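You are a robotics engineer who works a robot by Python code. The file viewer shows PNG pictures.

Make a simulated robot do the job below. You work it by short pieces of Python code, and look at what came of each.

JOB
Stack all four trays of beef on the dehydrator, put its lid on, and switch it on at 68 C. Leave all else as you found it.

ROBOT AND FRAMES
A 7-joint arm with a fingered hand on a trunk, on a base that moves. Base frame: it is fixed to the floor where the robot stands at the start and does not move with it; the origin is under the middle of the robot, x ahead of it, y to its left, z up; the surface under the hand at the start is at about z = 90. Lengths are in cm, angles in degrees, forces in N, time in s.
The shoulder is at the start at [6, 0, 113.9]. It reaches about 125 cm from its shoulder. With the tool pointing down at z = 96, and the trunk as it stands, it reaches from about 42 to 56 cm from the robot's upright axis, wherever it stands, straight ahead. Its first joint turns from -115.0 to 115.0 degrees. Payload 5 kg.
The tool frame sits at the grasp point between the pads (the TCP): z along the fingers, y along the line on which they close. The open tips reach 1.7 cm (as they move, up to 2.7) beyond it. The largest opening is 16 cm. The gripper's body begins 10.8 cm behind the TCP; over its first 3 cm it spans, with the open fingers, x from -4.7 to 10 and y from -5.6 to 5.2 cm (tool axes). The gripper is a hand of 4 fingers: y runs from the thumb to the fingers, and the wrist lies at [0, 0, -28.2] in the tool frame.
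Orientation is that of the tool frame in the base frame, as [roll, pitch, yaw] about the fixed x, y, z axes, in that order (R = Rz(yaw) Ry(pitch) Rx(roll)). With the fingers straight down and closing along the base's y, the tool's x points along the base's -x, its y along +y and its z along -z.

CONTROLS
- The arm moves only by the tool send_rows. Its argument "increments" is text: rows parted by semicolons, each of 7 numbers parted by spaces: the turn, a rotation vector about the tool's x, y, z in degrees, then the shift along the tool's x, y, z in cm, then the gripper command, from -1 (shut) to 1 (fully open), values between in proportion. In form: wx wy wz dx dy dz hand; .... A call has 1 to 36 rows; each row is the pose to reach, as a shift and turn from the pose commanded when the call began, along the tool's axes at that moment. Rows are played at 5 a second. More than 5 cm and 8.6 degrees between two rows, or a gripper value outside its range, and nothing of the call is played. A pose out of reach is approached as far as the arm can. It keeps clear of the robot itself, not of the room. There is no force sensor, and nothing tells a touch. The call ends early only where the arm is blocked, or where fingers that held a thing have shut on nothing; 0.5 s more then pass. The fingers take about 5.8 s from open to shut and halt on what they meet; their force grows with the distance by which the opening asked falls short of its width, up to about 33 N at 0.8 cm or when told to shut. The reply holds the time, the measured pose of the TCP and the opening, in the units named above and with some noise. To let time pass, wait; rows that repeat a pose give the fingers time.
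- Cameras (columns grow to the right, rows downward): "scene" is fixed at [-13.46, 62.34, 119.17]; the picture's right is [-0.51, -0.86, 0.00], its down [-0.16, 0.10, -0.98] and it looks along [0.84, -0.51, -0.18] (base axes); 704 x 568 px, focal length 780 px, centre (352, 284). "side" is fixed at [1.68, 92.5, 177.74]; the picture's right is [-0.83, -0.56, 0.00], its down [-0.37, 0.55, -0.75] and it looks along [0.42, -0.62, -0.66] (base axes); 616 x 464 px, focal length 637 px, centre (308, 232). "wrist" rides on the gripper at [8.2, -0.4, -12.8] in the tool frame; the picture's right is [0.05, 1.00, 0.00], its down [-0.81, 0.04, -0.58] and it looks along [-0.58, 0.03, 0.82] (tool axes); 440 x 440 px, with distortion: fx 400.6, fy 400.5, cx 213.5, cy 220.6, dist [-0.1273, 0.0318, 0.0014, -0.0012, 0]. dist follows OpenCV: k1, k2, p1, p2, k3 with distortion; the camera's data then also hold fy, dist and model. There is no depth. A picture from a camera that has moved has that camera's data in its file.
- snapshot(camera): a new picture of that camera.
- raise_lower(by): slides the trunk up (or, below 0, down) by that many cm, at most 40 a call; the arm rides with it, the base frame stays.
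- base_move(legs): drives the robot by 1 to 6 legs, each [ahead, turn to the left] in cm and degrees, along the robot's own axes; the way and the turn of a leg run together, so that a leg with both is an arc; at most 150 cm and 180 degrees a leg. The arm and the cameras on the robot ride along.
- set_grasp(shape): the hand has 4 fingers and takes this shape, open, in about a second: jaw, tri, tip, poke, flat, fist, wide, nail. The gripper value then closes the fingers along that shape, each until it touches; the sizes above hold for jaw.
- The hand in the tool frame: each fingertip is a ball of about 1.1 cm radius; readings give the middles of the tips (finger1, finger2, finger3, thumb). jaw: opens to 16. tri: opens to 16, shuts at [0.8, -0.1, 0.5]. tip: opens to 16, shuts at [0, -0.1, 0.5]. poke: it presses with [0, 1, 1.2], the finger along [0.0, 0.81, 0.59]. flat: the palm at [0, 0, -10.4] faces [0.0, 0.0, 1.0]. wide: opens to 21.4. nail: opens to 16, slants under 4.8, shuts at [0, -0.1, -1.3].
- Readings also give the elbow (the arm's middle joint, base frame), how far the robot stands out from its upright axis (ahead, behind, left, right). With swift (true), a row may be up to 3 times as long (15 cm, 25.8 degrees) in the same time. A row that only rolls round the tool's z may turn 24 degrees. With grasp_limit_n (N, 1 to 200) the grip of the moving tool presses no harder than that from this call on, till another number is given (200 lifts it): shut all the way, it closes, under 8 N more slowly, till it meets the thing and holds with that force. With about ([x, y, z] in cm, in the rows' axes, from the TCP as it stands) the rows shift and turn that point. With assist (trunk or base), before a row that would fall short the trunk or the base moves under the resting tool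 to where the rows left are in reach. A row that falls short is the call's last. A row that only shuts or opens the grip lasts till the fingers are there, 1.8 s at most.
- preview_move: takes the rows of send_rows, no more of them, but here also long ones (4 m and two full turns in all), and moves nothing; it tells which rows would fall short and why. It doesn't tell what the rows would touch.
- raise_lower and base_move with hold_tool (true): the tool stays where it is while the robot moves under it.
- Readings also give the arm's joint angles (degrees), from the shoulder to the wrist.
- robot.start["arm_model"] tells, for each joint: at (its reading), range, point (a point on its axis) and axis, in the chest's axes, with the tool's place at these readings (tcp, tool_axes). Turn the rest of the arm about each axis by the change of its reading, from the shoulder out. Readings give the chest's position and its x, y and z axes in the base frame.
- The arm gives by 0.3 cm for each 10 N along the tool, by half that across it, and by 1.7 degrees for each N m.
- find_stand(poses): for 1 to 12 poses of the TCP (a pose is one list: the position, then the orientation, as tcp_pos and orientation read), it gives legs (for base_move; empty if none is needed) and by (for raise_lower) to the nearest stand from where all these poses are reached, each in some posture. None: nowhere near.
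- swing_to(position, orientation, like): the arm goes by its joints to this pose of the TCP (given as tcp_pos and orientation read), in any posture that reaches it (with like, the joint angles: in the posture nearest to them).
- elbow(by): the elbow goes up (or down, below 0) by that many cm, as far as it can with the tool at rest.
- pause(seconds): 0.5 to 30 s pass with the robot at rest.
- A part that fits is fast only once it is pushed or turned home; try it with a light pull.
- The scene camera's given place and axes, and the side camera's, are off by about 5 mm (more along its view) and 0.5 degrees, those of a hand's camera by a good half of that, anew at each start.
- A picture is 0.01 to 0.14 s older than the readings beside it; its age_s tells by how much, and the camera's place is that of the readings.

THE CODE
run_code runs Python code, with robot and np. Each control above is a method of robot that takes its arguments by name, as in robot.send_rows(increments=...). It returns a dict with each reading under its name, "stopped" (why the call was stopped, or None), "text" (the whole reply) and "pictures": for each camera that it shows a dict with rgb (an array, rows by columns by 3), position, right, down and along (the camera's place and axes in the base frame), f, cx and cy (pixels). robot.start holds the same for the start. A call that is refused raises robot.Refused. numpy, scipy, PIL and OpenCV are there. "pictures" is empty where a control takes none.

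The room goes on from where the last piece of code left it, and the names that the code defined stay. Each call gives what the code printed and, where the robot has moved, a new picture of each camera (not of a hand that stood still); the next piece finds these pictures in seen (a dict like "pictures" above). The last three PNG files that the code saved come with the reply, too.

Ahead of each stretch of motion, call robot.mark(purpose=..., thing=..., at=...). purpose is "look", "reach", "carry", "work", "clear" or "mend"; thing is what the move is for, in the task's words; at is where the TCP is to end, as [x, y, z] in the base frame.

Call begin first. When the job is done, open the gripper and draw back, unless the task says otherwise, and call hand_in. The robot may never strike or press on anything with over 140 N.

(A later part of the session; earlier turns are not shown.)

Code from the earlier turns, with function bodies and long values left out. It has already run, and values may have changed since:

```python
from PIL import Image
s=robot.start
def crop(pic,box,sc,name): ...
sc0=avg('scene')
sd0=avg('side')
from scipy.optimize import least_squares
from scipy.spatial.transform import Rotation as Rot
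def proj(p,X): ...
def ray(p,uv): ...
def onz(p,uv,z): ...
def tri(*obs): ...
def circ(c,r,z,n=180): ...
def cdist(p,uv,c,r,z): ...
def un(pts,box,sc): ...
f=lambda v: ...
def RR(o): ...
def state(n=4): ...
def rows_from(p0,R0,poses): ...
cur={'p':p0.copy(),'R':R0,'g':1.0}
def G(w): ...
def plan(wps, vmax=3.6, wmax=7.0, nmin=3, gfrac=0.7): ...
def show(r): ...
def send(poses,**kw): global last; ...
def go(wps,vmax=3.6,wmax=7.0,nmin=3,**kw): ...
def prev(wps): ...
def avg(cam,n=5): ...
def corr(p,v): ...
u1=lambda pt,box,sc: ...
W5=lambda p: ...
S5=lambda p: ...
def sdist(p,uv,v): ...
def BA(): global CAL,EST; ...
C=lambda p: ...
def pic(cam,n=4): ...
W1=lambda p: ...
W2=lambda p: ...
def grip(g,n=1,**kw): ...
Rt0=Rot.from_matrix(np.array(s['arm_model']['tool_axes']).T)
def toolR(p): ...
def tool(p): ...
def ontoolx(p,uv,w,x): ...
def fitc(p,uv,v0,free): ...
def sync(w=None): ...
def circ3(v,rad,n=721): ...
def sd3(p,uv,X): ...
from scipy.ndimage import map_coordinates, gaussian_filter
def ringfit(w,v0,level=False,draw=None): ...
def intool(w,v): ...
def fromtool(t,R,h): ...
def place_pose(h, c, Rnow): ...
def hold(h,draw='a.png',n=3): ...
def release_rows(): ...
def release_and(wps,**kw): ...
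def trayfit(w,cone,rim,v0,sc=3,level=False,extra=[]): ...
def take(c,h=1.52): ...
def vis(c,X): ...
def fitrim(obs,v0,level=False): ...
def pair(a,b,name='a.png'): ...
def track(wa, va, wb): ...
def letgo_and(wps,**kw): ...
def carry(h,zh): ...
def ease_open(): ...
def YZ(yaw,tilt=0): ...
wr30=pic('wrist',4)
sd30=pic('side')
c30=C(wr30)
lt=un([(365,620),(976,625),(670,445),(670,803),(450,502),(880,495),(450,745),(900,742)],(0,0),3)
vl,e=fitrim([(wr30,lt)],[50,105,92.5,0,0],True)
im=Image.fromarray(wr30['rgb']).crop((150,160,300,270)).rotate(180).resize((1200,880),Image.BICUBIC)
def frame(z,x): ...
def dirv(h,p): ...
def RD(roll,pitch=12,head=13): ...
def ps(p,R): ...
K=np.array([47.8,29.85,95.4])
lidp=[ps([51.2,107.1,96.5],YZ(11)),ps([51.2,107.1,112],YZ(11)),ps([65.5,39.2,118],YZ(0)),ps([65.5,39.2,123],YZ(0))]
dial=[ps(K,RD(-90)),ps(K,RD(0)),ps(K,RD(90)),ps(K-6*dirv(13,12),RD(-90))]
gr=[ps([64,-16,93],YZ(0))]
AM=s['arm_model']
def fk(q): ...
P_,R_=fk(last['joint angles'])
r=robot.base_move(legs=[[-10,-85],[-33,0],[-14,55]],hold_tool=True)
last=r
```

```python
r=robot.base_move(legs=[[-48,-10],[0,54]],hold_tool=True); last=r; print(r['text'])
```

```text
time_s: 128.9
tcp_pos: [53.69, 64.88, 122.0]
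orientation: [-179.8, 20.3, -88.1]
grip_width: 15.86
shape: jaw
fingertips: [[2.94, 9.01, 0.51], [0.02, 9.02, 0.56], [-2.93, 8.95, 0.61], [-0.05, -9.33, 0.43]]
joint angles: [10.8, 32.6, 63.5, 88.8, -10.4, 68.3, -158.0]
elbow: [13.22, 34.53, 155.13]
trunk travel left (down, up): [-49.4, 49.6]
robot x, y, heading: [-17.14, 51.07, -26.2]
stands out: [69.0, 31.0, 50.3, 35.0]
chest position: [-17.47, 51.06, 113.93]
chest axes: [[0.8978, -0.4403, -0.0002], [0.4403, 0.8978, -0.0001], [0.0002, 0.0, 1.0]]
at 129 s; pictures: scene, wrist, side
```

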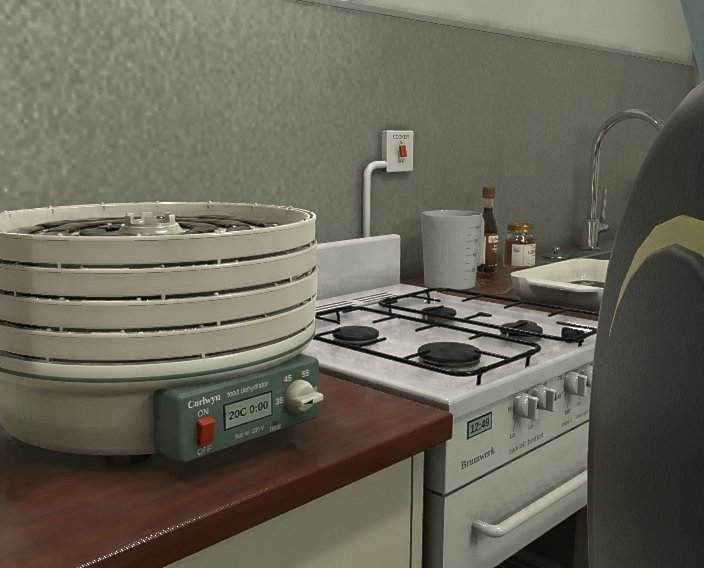

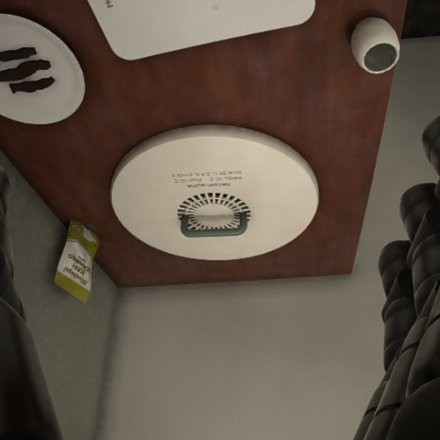

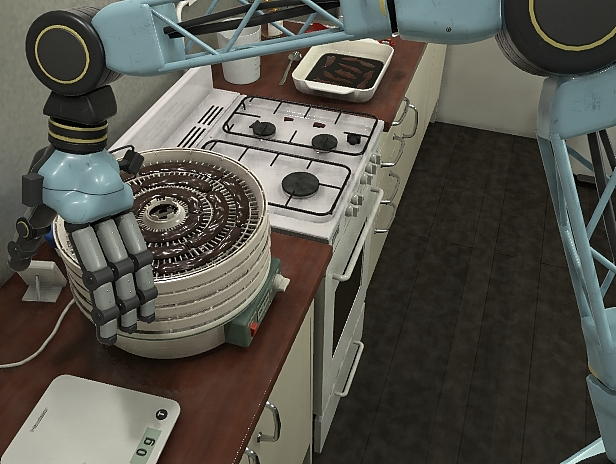

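```python
wr31=pic('wrist',4); t,R=tool(wr31); cur.update(p=0.5*(t+np.array(last['tcp_pos'])),R=R,g=1.0)
def edgefit(p,X_of,v0,fr,half=5,sign=1,iters=3,mask=None):
    # fit a circle model to bright-inside edges
    c=C(p); g=gaussian_filter(p['rgb'].astype(float).mean(2),0.8); v=np.array(v0,float); H,W=g.shape
    for it in range(iters):
        X=vis(c,X_of(v)); q=proj(c,X); t=np.gradient(q,axis=0); n=np.c_[t[:,1],-t[:,0]]/(np.linalg.norm(t,axis=1)[:,None]+1e-9); cc=proj(c,v[:3])[0]; n*=np.sign(((q-cc)*n).sum(1))[:,None]
        ok=(q>half+1).all(1)&(q[:,0]<W-half-2)&(q[:,1]<H-half-2)
        if mask is not None: ok&=mask(q)
        q,n=q[ok][::4],n[ok][::4]; ss=np.arange(-half,half+.01,0.25)
        prof=map_coordinates(g,(q[:,None]+n[:,None]*ss[None,:,None]).transpose(2,0,1)[::-1],order=1); d=-sign*np.gradient(prof,axis=1); i=d.argmax(1); good=d.max(1)>3
        uv=(q+n*ss[i][:,None])[good]
        def f(x): u=v.copy(); u[fr]=x; return sd3(c,uv,vis(c,X_of(u)))
        o=least_squares(f,v[fr],loss='cauchy',f_scale=0.7); v[fr]=o.x
    return v,len(uv),np.median(np.abs(o.fun))
print(edgefit(wr30,lambda v:circ3(v,17.05),vl,[0,1],mask=lambda q:q[:,1]>205))
print(edgefit(wr31,lambda v:circ3(v,17.05),vl,[0,1],mask=lambda q:q[:,1]>195))
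RLid=YZ(11)
prev([([51.2,107.1,104],RLid,0),([51.2,107.1,96],RLid,0),([51.2,107.1,102],RLid,0),([54,82,121],RLid,0),([65.5,39.2,122],RLid,0),([65.5,39.2,117],RLid,0)])
```

```text
(array([ 51.27, 106.85,  92.01,   0.  ,   0.  ]), 104, np.float64(0.24648673323244846))
(array([ 51.12, 107.14,  92.01,   0.  ,   0.  ]), 105, np.float64(0.24021843900214843))
every row is in reach
fingertips at the last pose, as now bent (base frame): [[60.7, 47.4, 116.4], [63.7, 48.0, 116.4], [66.6, 48.5, 116.4], [67.2, 30.0, 116.6]]
at 129 s; pictures: scene, wrist, side
```

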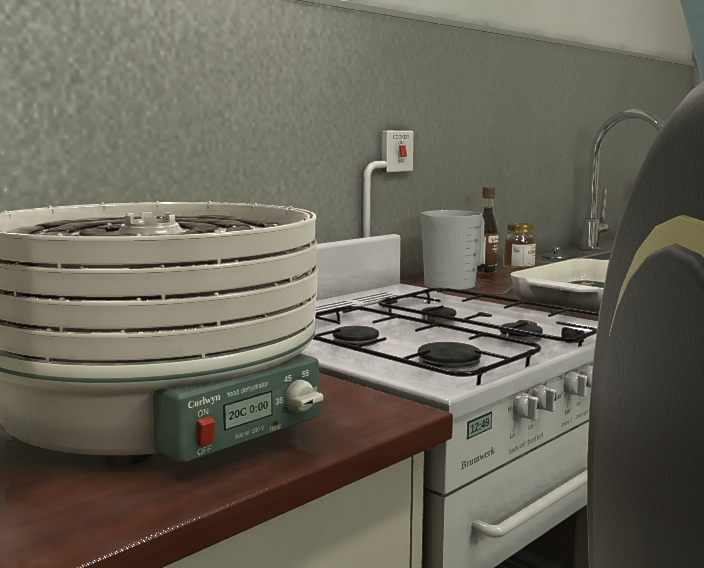

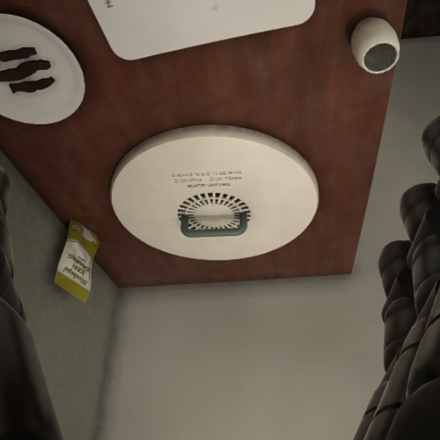

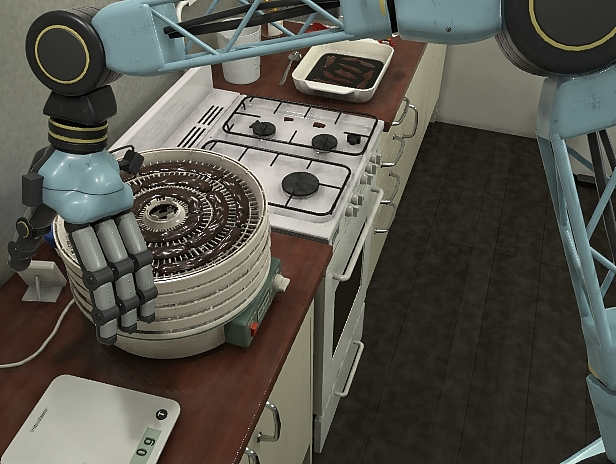

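```python
r=go([([51.3,103,107],YZ(18,2),G(6.5)),([51.15,107.1,103],RLid,G(6))],vmax=3.4,wmax=6.5)
wr32=pic('wrist',4); crop(wr32,(0,0,440,440),3,'a.png'); print(tool(wr32)[0])
```

```text
t 132.8 pos [50.99, 107.1, 103.02] ori [-179.8, 0.0, -169.2] w 5.92 stopped None
 tips [[2.97, 4.11, 0.62], [0.08, 4.12, 0.6], [-3.03, 4.08, 0.63], [-0.03, -4.12, 0.4]] 
 q [-56.4, 53.0, 27.3, 58.8, -22.7, 73.0, -46.2] elbow [23.19, 71.41, 141.21] chest [-17.47, 51.08, 113.93]
 err [-0.16  0.    0.02] [-0.2  -0.04 -0.2 ]
[ 50.99 107.07 102.86]
at 133 s; pictures: scene, wrist, side, a.png
```

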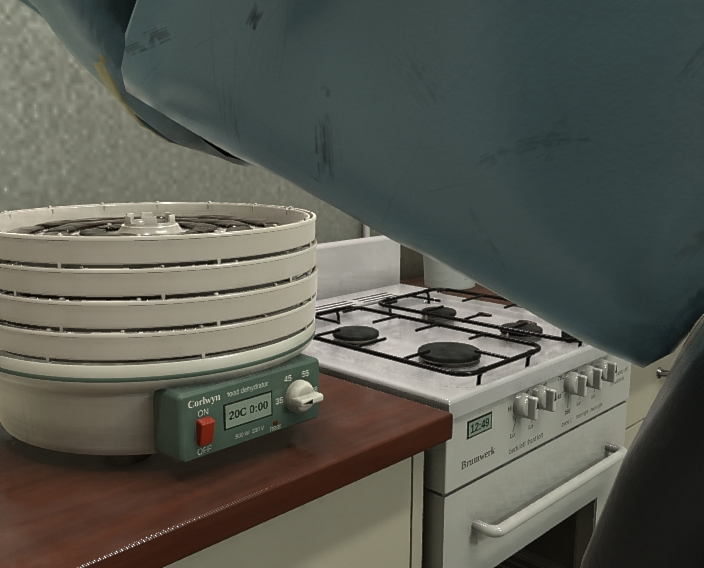

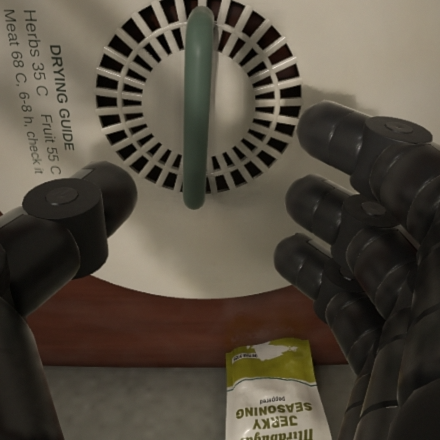

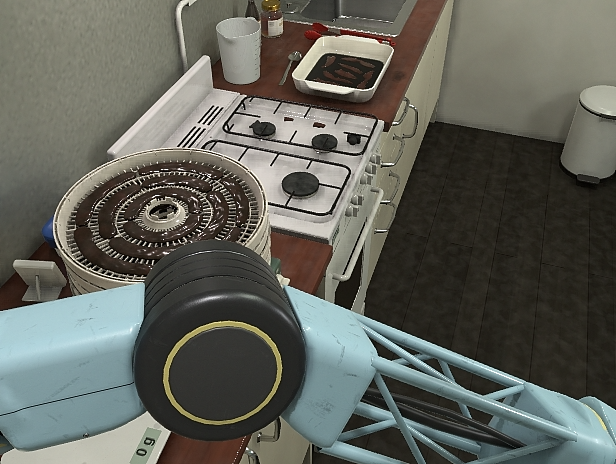

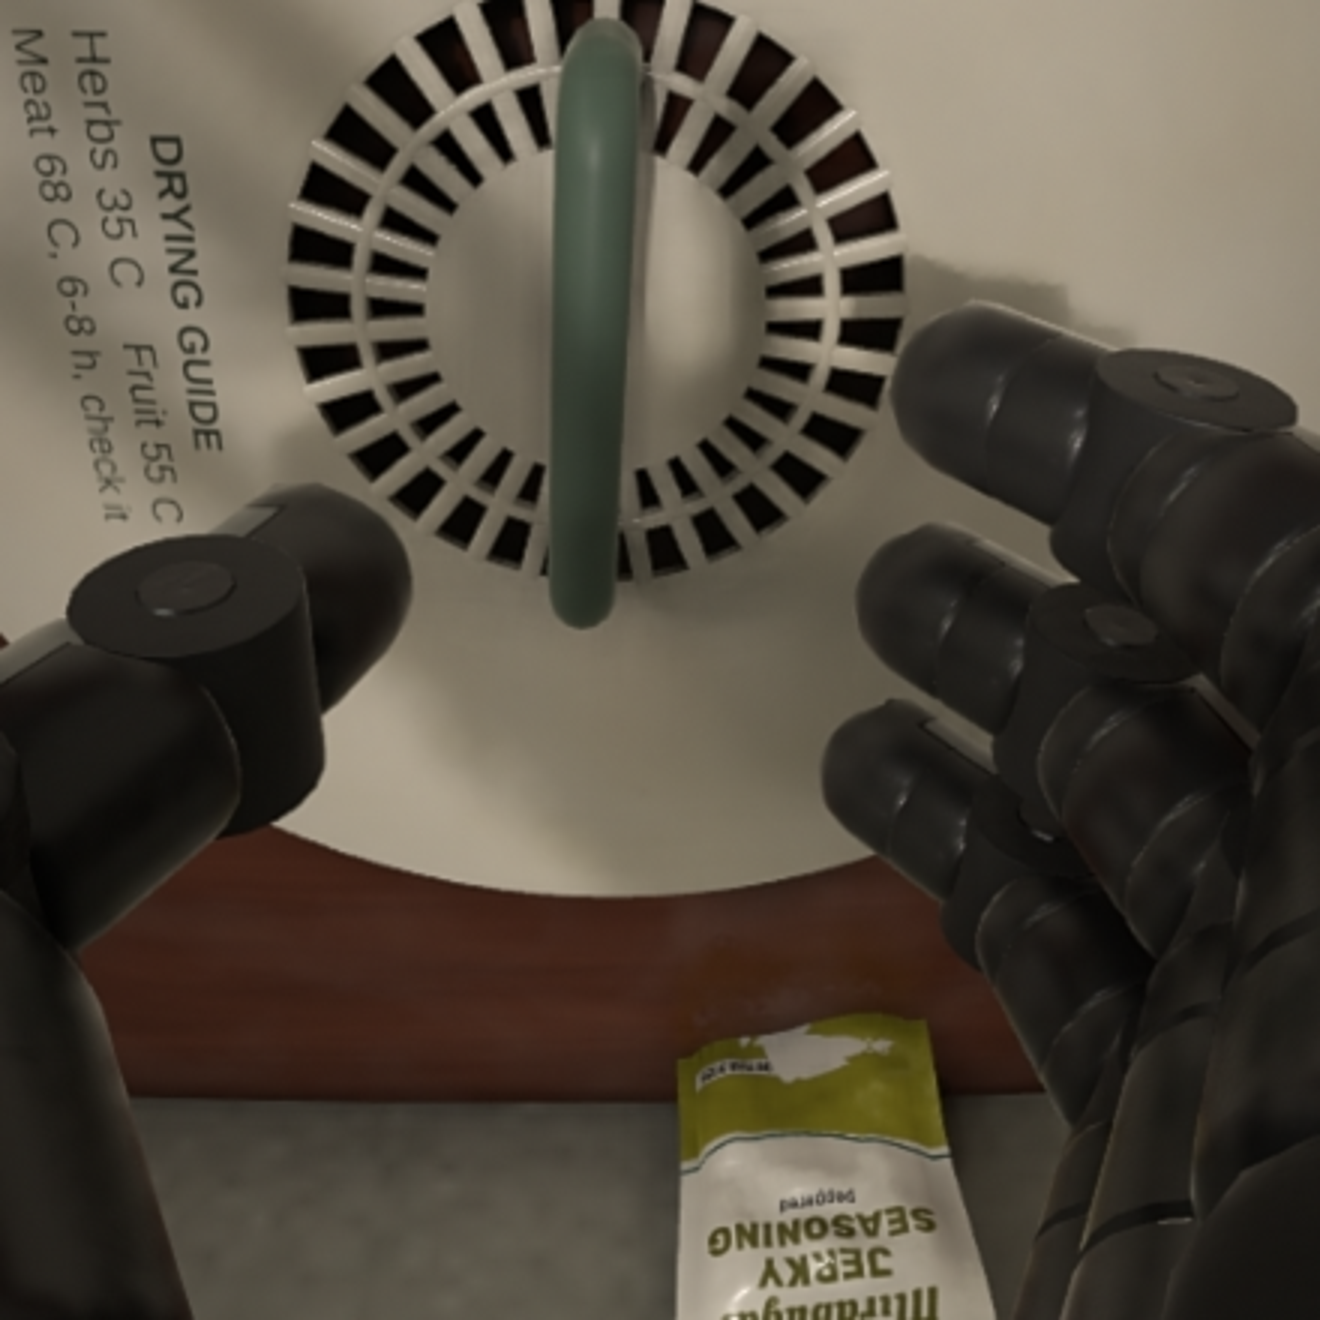

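```python
vo=[(wr32,un([(287,285),(905,285),(350,100),(845,105),(370,478),(810,495),(520,573),(670,574),(450,15),(735,20)],(0,0),3)),(wr30,np.array([300,270])-1-un([(332,375),(904,385),(620,540),(430,495),(815,492)],(0,0),8))]
o=least_squares(lambda v:np.concatenate([sdist(C(p),uv,v) for p,uv in vo]),[51,107,5.8,93]); VENT=o.x; print(VENT,o.fun.std())
c32=C(wr32)
for z in(96,96.5,97):
    B=onz(c32,un([(597,150),(586,520),(555,250),(637,250)],(0,0),3),z); B2=onz(C(wr30),un([(670,724)],(0,0),3),z); d=B[1]-B[0]
    print(z,B[:2,:2].ravel(),np.degrees(np.arctan2(d[1],d[0])),np.linalg.norm(B[2]-B[3]),B2)
print(fitc(wr32,un([(275,825),(420,876),(600,897),(750,887),(872,857)],(0,0),3),[VENT[0],VENT[1],17.05,92],[2]))
```

```text
[ 50.76 106.15   5.92  93.17] 1.7010809297387468
96 [ 47.07 105.46  53.57 106.67] 10.5809902409336 1.3354829134002495 [[ 51.13 107.47  96.  ]]
96.5 [ 46.97 105.45  53.3  106.63] 10.580990240933604 1.3014088901270706 [[ 51.17 106.67  96.5 ]]
97 [ 46.86 105.45  53.03 106.6 ] 10.58099024093362 1.2673348668538762 [[ 51.22 105.87  97.  ]]
(array([ 50.76, 106.15,  16.98,  92.  ]), np.float64(0.35986277888458507))
at 133 s; pictures: none, as the robot has not moved
```

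```python
RLid=YZ(10.8)
r=go([([50.95,106.27,99.5],RLid,G(4.2)),([50.95,106.27,97.03],RLid,G(3.2))],vmax=1.8)
wr33=pic('wrist',2)
r=grip(-1,2)
wrA=pic('wrist',2)
robot.mark(purpose='carry',thing='lid',at=[65.5,39.3,118.3])
r=go([(cur['p']+[0,0,3],RLid,-1)],vmax=1.2)
wr34=pic('wrist',3); pair(wrA,wr34)
```

```text
t 135.0 pos [50.9, 106.1, 96.87] ori [-179.8, 0.0, -169.1] w 3.09 stopped None
 tips [[3.04, 2.65, 0.77], [0.03, 2.69, 0.65], [-3.01, 2.59, 0.58], [-0.04, -2.85, 0.44]] 
 q [-55.5, 54.5, 26.5, 63.8, -23.5, 66.7, -45.5] elbow [24.36, 71.26, 139.75] chest [-17.47, 51.1, 113.93]
 err [-0.05 -0.17 -0.16] [-0.2  -0.04  0.1 ]
t 136.8 pos [50.87, 106.22, 96.86] ori [-179.9, 0.0, -169.2] w 0.77 stopped None
 tips [[2.95, 1.38, 0.56], [0.08, 1.28, 0.64], [-2.96, 1.35, 0.61], [-0.07, -1.69, 0.43]] 
 q [-55.5, 54.5, 26.5, 63.9, -23.5, 66.6, -45.5] elbow [24.36, 71.26, 139.75] chest [-17.46, 51.1, 113.93]
 err [-0.08 -0.05 -0.17] [-0.1  -0.02  0.  ]
t 138.3 pos [50.95, 106.33, 99.88] ori [-179.9, 0.0, -169.1] w 0.77 stopped None
 tips [[2.95, 1.38, 0.56], [0.08, 1.28, 0.64], [-2.96, 1.35, 0.61], [-0.07, -1.69, 0.43]] 
 q [-55.6, 53.2, 26.9, 62.3, -22.9, 69.3, -46.0] elbow [23.88, 70.97, 140.74] chest [-17.46, 51.11, 113.93]
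 err [ 0.    0.06 -0.15] [-0.1  -0.02  0.1 ]
at 138 s; pictures: scene, wrist, side, a.png
```

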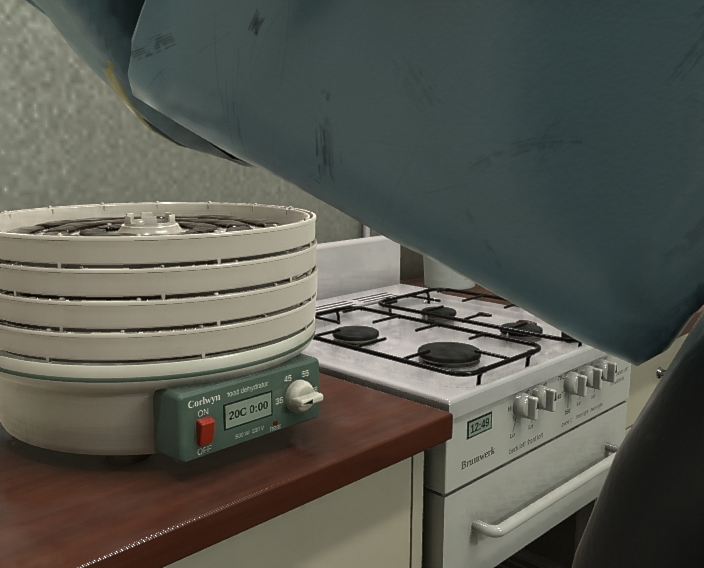

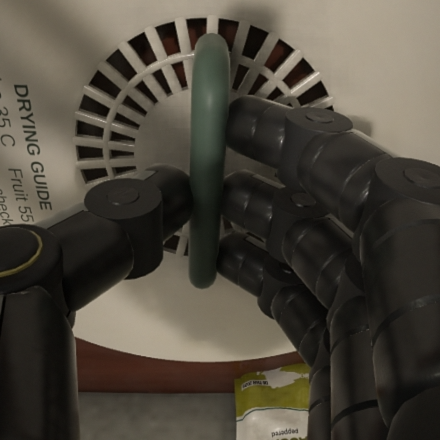

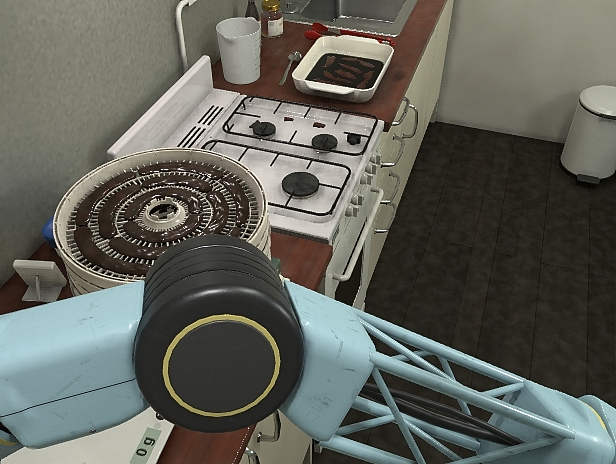

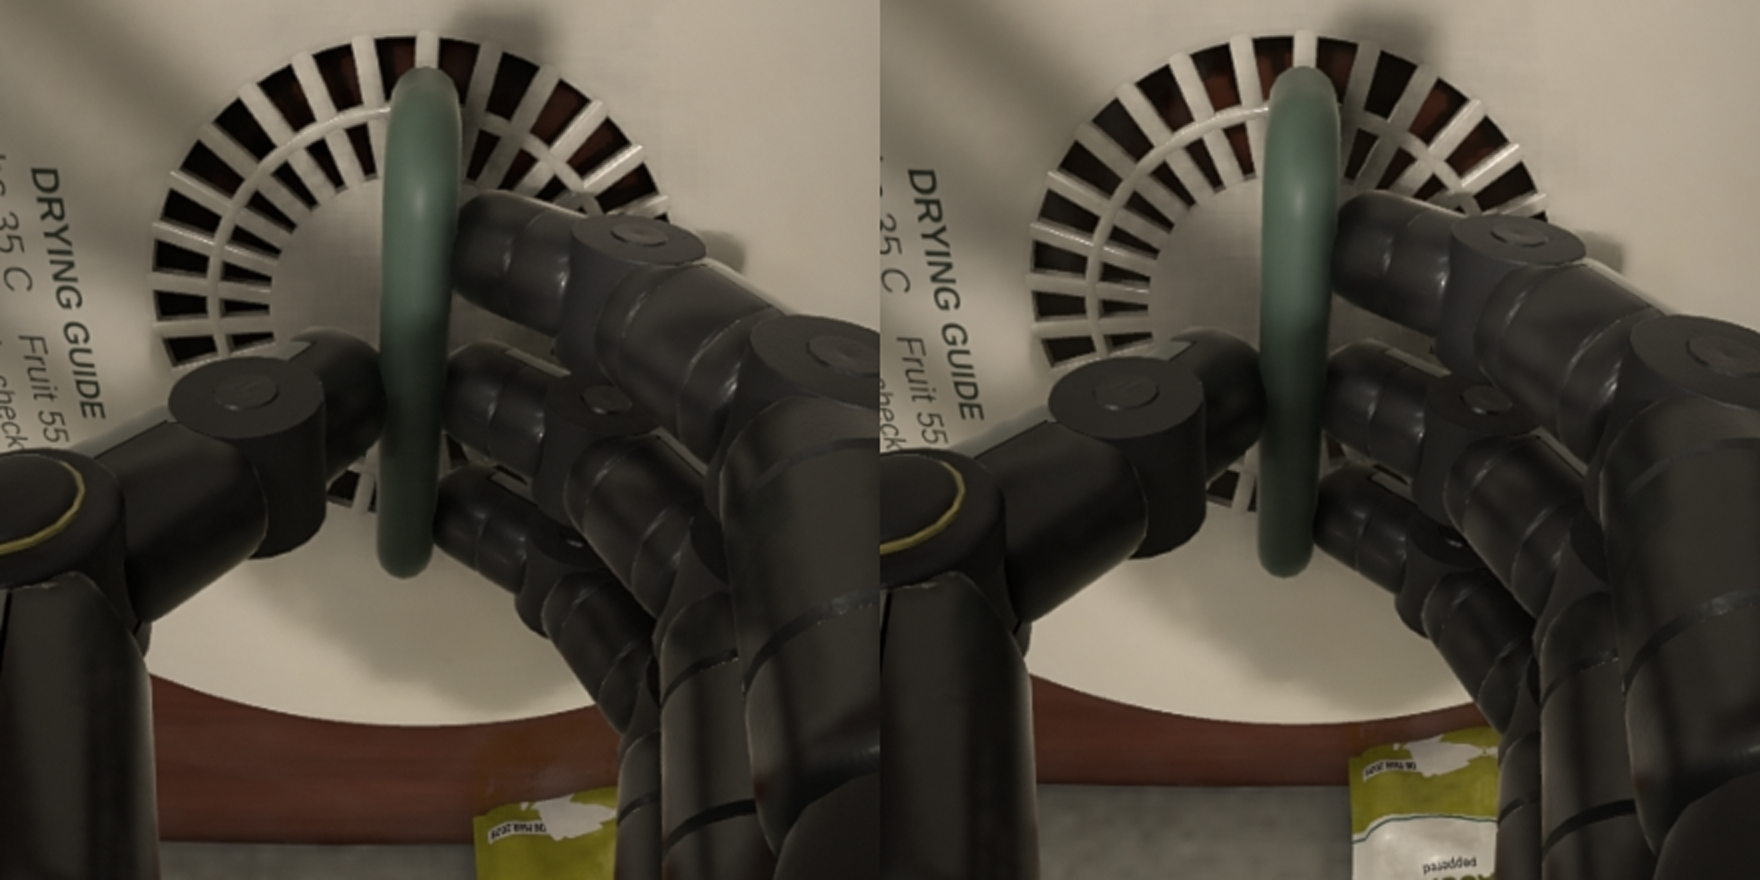

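```python
r=go([([51.8,99,112],RLid,-1),([54.5,82,122],RLid,-1),([64.7,44,122],RLid,-1),([65.6,39.3,120.1],RLid,-1)],vmax=3.3)
wr35=pic('wrist',3); sc35=pic('scene'); sd35=pic('side')
pair(wrA,wr35,'c.png'); crop(sc35,(0,110,340,340),4,'a.png'); crop(sd35,(30,100,300,340),5,'b.png')
```

```text
t 144.1 pos [65.62, 39.06, 120.13] ori [-179.9, 0.0, -169.2] w 0.76 stopped None
 tips [[2.95, 1.38, 0.56], [0.08, 1.28, 0.64], [-2.96, 1.35, 0.61], [-0.07, -1.69, 0.43]] 
 q [-5.2, 36.6, 25.3, 65.9, -15.0, 80.6, -98.5] elbow [19.32, 38.59, 151.54] chest [-17.46, 51.06, 113.93]
 err [ 0.02 -0.24  0.03] [-0.1  -0.02  0.  ]
at 144 s; pictures: scene, wrist, side, c.png, a.png, b.png
```

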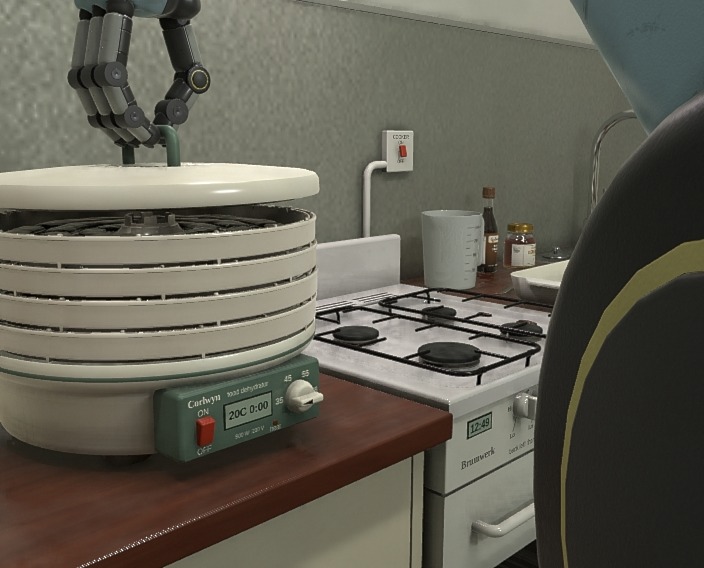

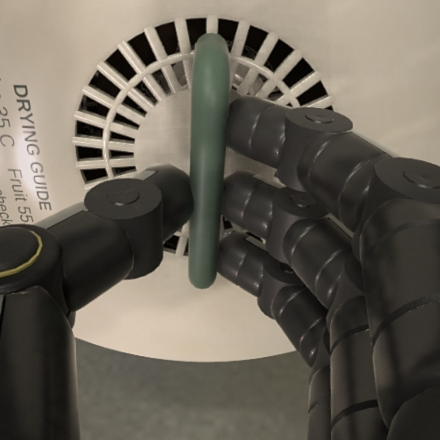

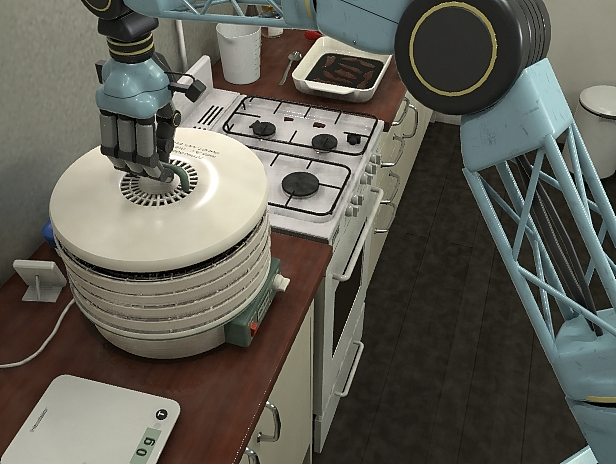

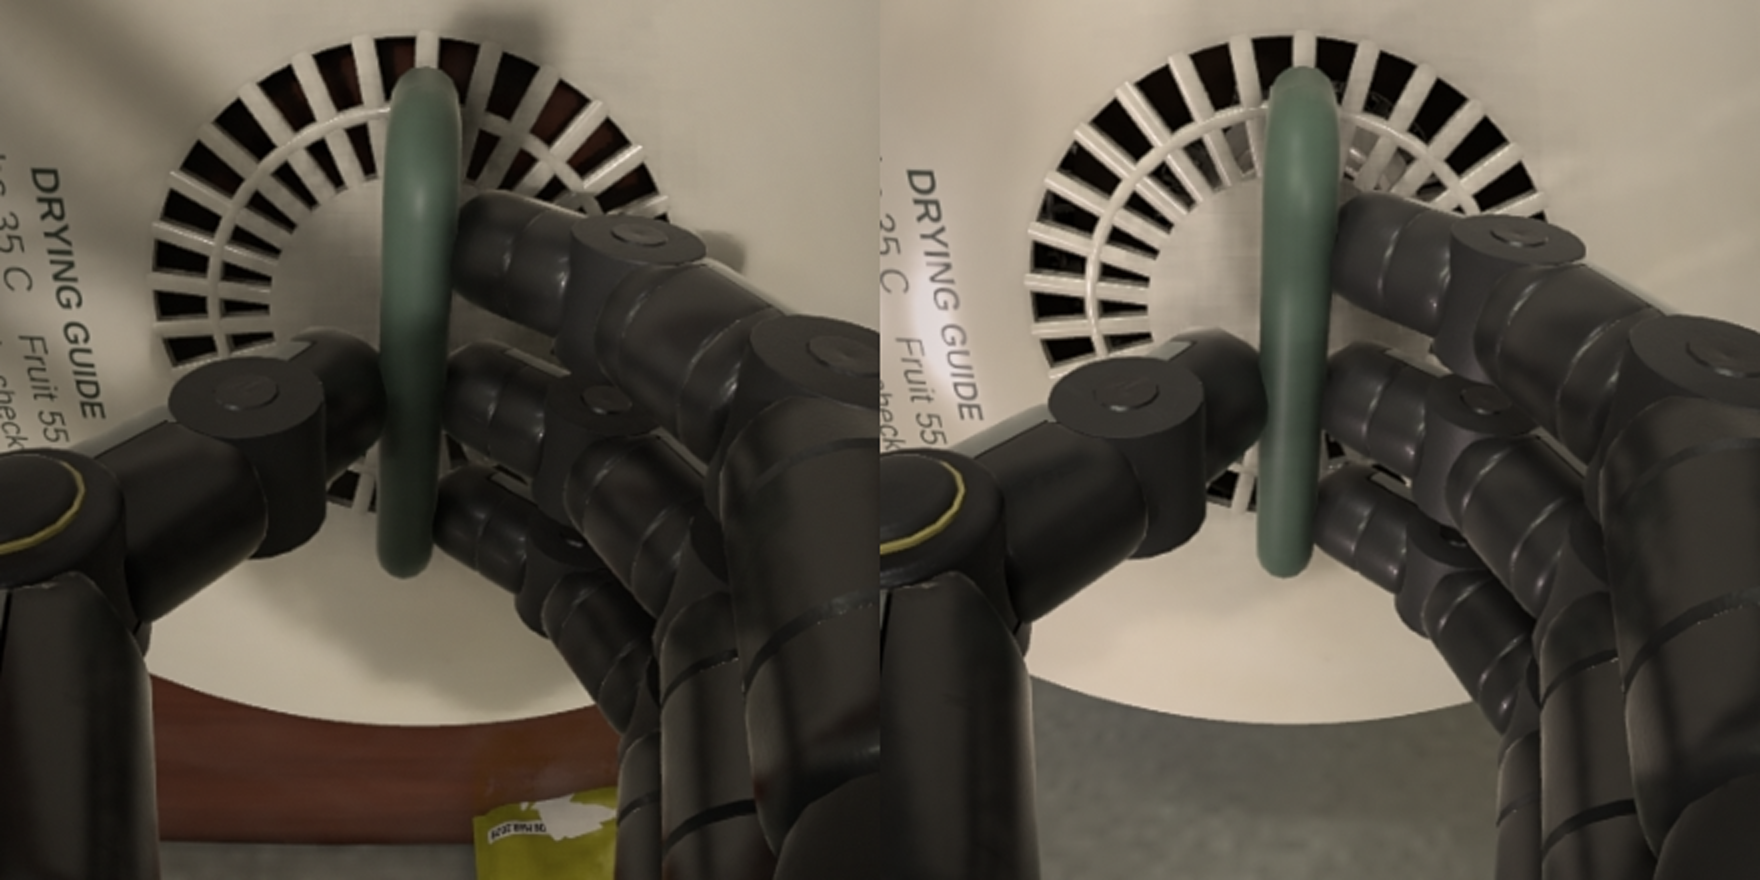

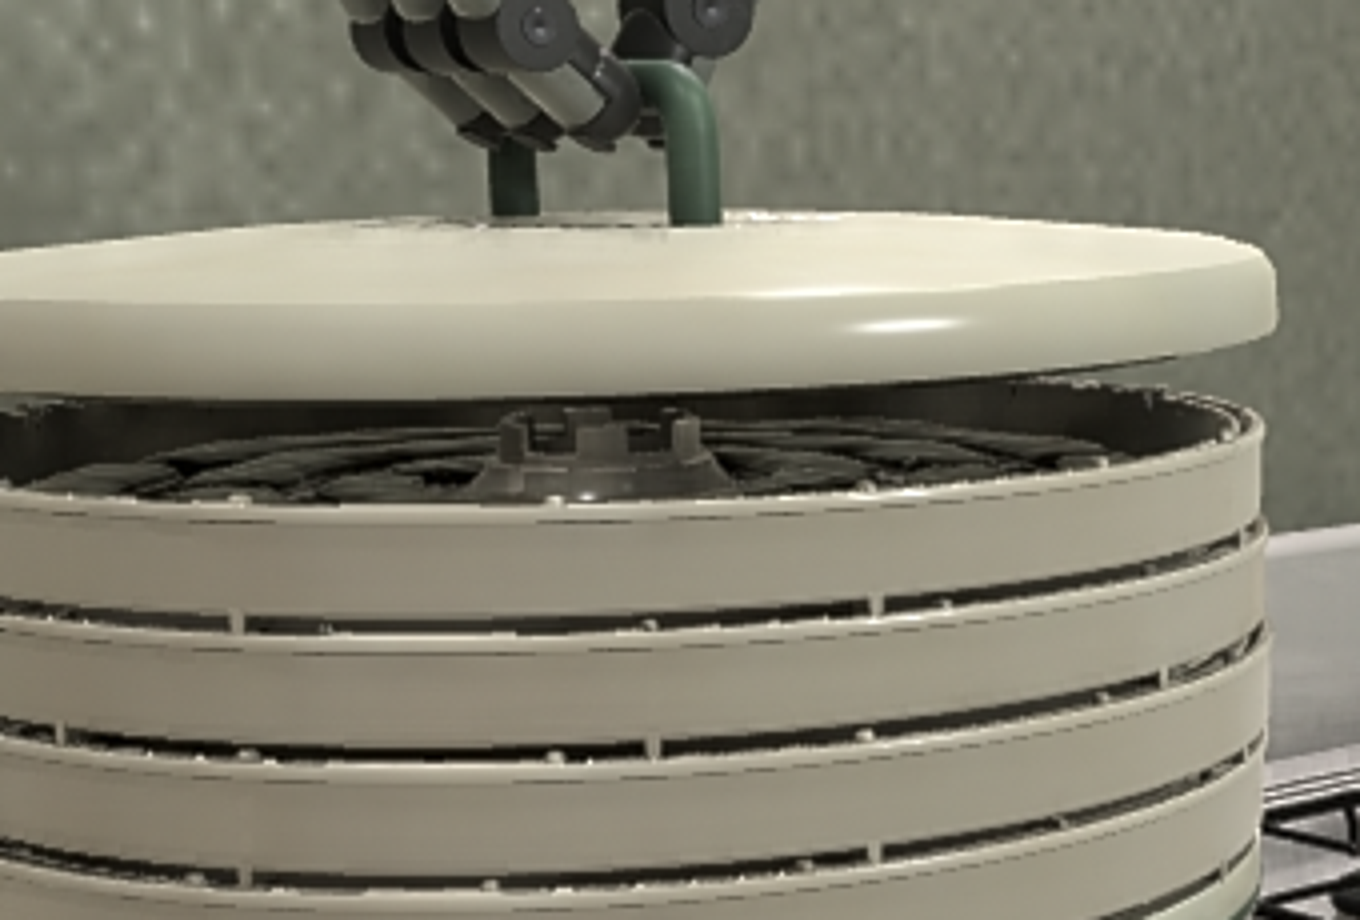

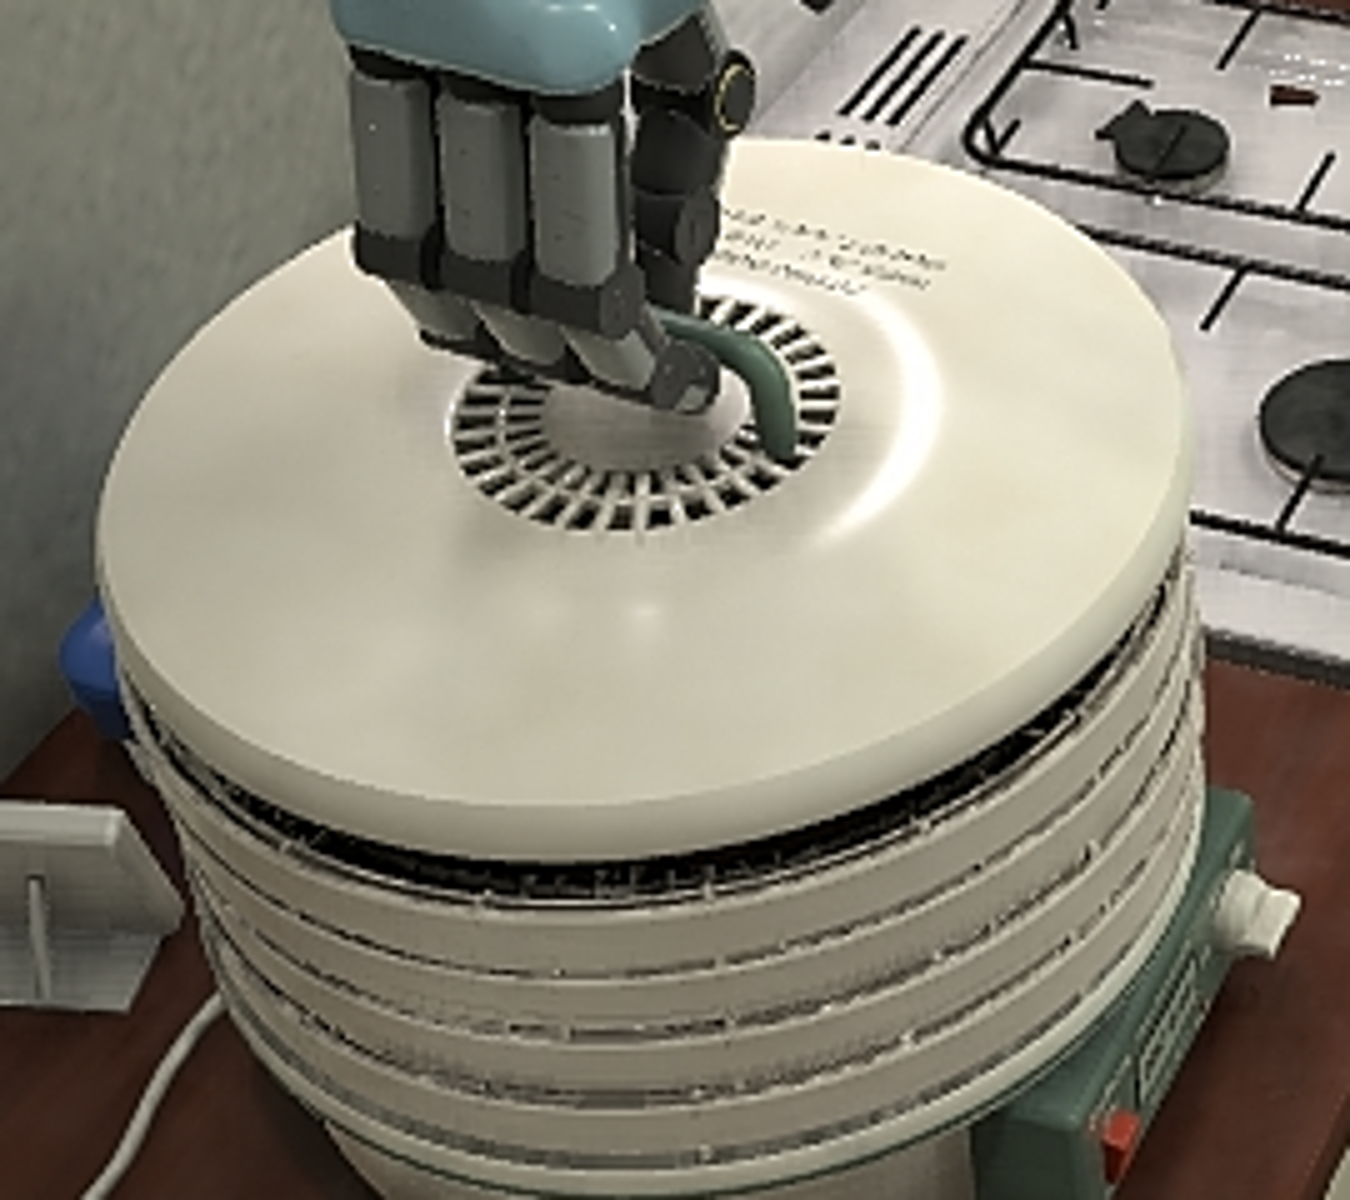

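```python
vv=fitc(sd35,un([(448,435),(842,400),(630,534),(490,497),(770,495),(800,322),(735,297),(475,378)],(30,100),5),[65.5,39.1,5.92,116.4],[0,1]); print('vent',vv)
lo=[(sd35,un([(97,560),(200,332),(350,228),(790,139),(950,166),(1100,255),(580,805),(300,754),(900,745),(1100,600)],(30,100),5)),(sc35,un([(300,304),(700,299),(1100,281),(900,213),(1150,229)],(0,110),4))]
o=least_squares(lambda v:np.concatenate([sd3(C(p),uv,circ3(v,v[5])) for p,uv in lo]),[65.5,39,115.2,0,0,17]); print('lid',o.x,o.fun.std())
print('tray4',edgefit(sd32:=pic('side',1),lambda v:circ3(v,17.05),[65.5,39.2,111.3,0,0],[0,1],half=2)[0] if 0 else '')
crop(sd30,(40,120,300,340),5,'a.png')
print('hub4',proj(C(sc35),[[65.5,39.25,111.6],[65.5,39.1,116.4]])*4-[0,440]+2)
print(fitc(wr35,un([(1028-880,285),(1305-880,34),(1100-880,108),(1460-880,85),(1200-880,48),(1545-880,205),(1045-880,365)],(0,0),2),[65.5,39.1,5.92,116.4],[0,1,3]),tool(wr35)[0])
```

```text
vent (array([ 65.38,  38.86,   5.92, 116.4 ]), np.float64(0.4327817534010944))
lid [ 65.18  39.01 115.68  -0.56  -0.93  16.63] 0.8420921296085364
tray4 
hub4 [[593.8  410.52]
 [591.27 220.43]]
(array([ 65.27,  38.89,   5.92, 116.74]), np.float64(0.6868751179736998)) [ 65.4   39.19 120.13]
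at 144 s; pictures: a.png
```

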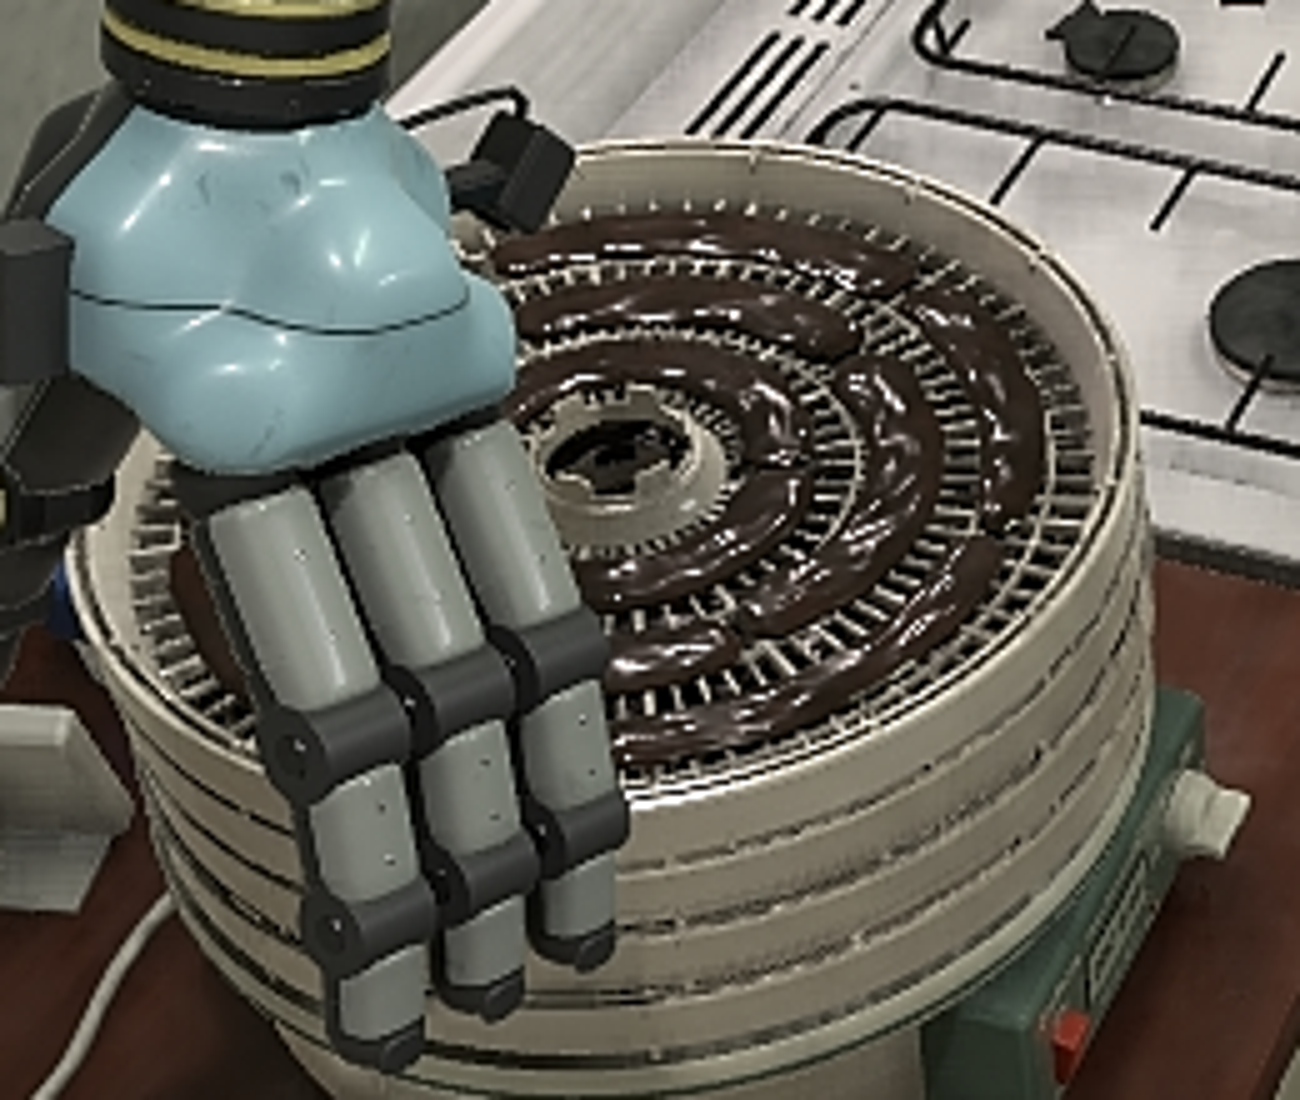

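```python
v4,e=fitrim([(sc35,un([(1268,428),(400,508),(800,495),(1100,466),(0,490)],(0,110),4)),(sd30,un([(1140,440),(64,560),(700,802),(250,762),(900,170),(900,730),(1080,298),(680,138),(1090,578),(120,460),(130,680)],(40,120),5))],[65,39,111.3,0,0],True); print(v4,e)
d=np.clip(v4[:2]-[65.27,38.95],-0.3,0.3)
r=go([(cur['p']+[*d,-1.0],cur['R'],-1),(cur['p']+[*d,-2.35],cur['R'],-1)],vmax=0.8)
wr36=pic('wrist',3); sc36=pic('scene'); sd36=pic('side')
pair(wrA,wr36,'c.png'); crop(sc36,(0,110,340,340),4,'a.png'); crop(sd36,(30,100,300,340),5,'b.png')
```

```text
[ 65.26  39.11 111.3    0.     0.  ] 1.7938741921165529
t 145.8 pos [65.46, 39.31, 117.72] ori [-179.9, 0.1, -169.2] w 0.76 stopped None
 tips [[2.95, 1.38, 0.56], [0.08, 1.28, 0.64], [-2.96, 1.35, 0.61], [-0.07, -1.69, 0.43]] 
 q [-5.1, 36.7, 25.2, 68.5, -15.2, 77.8, -98.0] elbow [19.86, 38.48, 151.64] chest [-17.46, 51.06, 113.93]
 err [-0.13 -0.15 -0.03] [-0.08 -0.12 -0.  ]
at 146 s; pictures: scene, wrist, side, c.png, a.png, b.png
```

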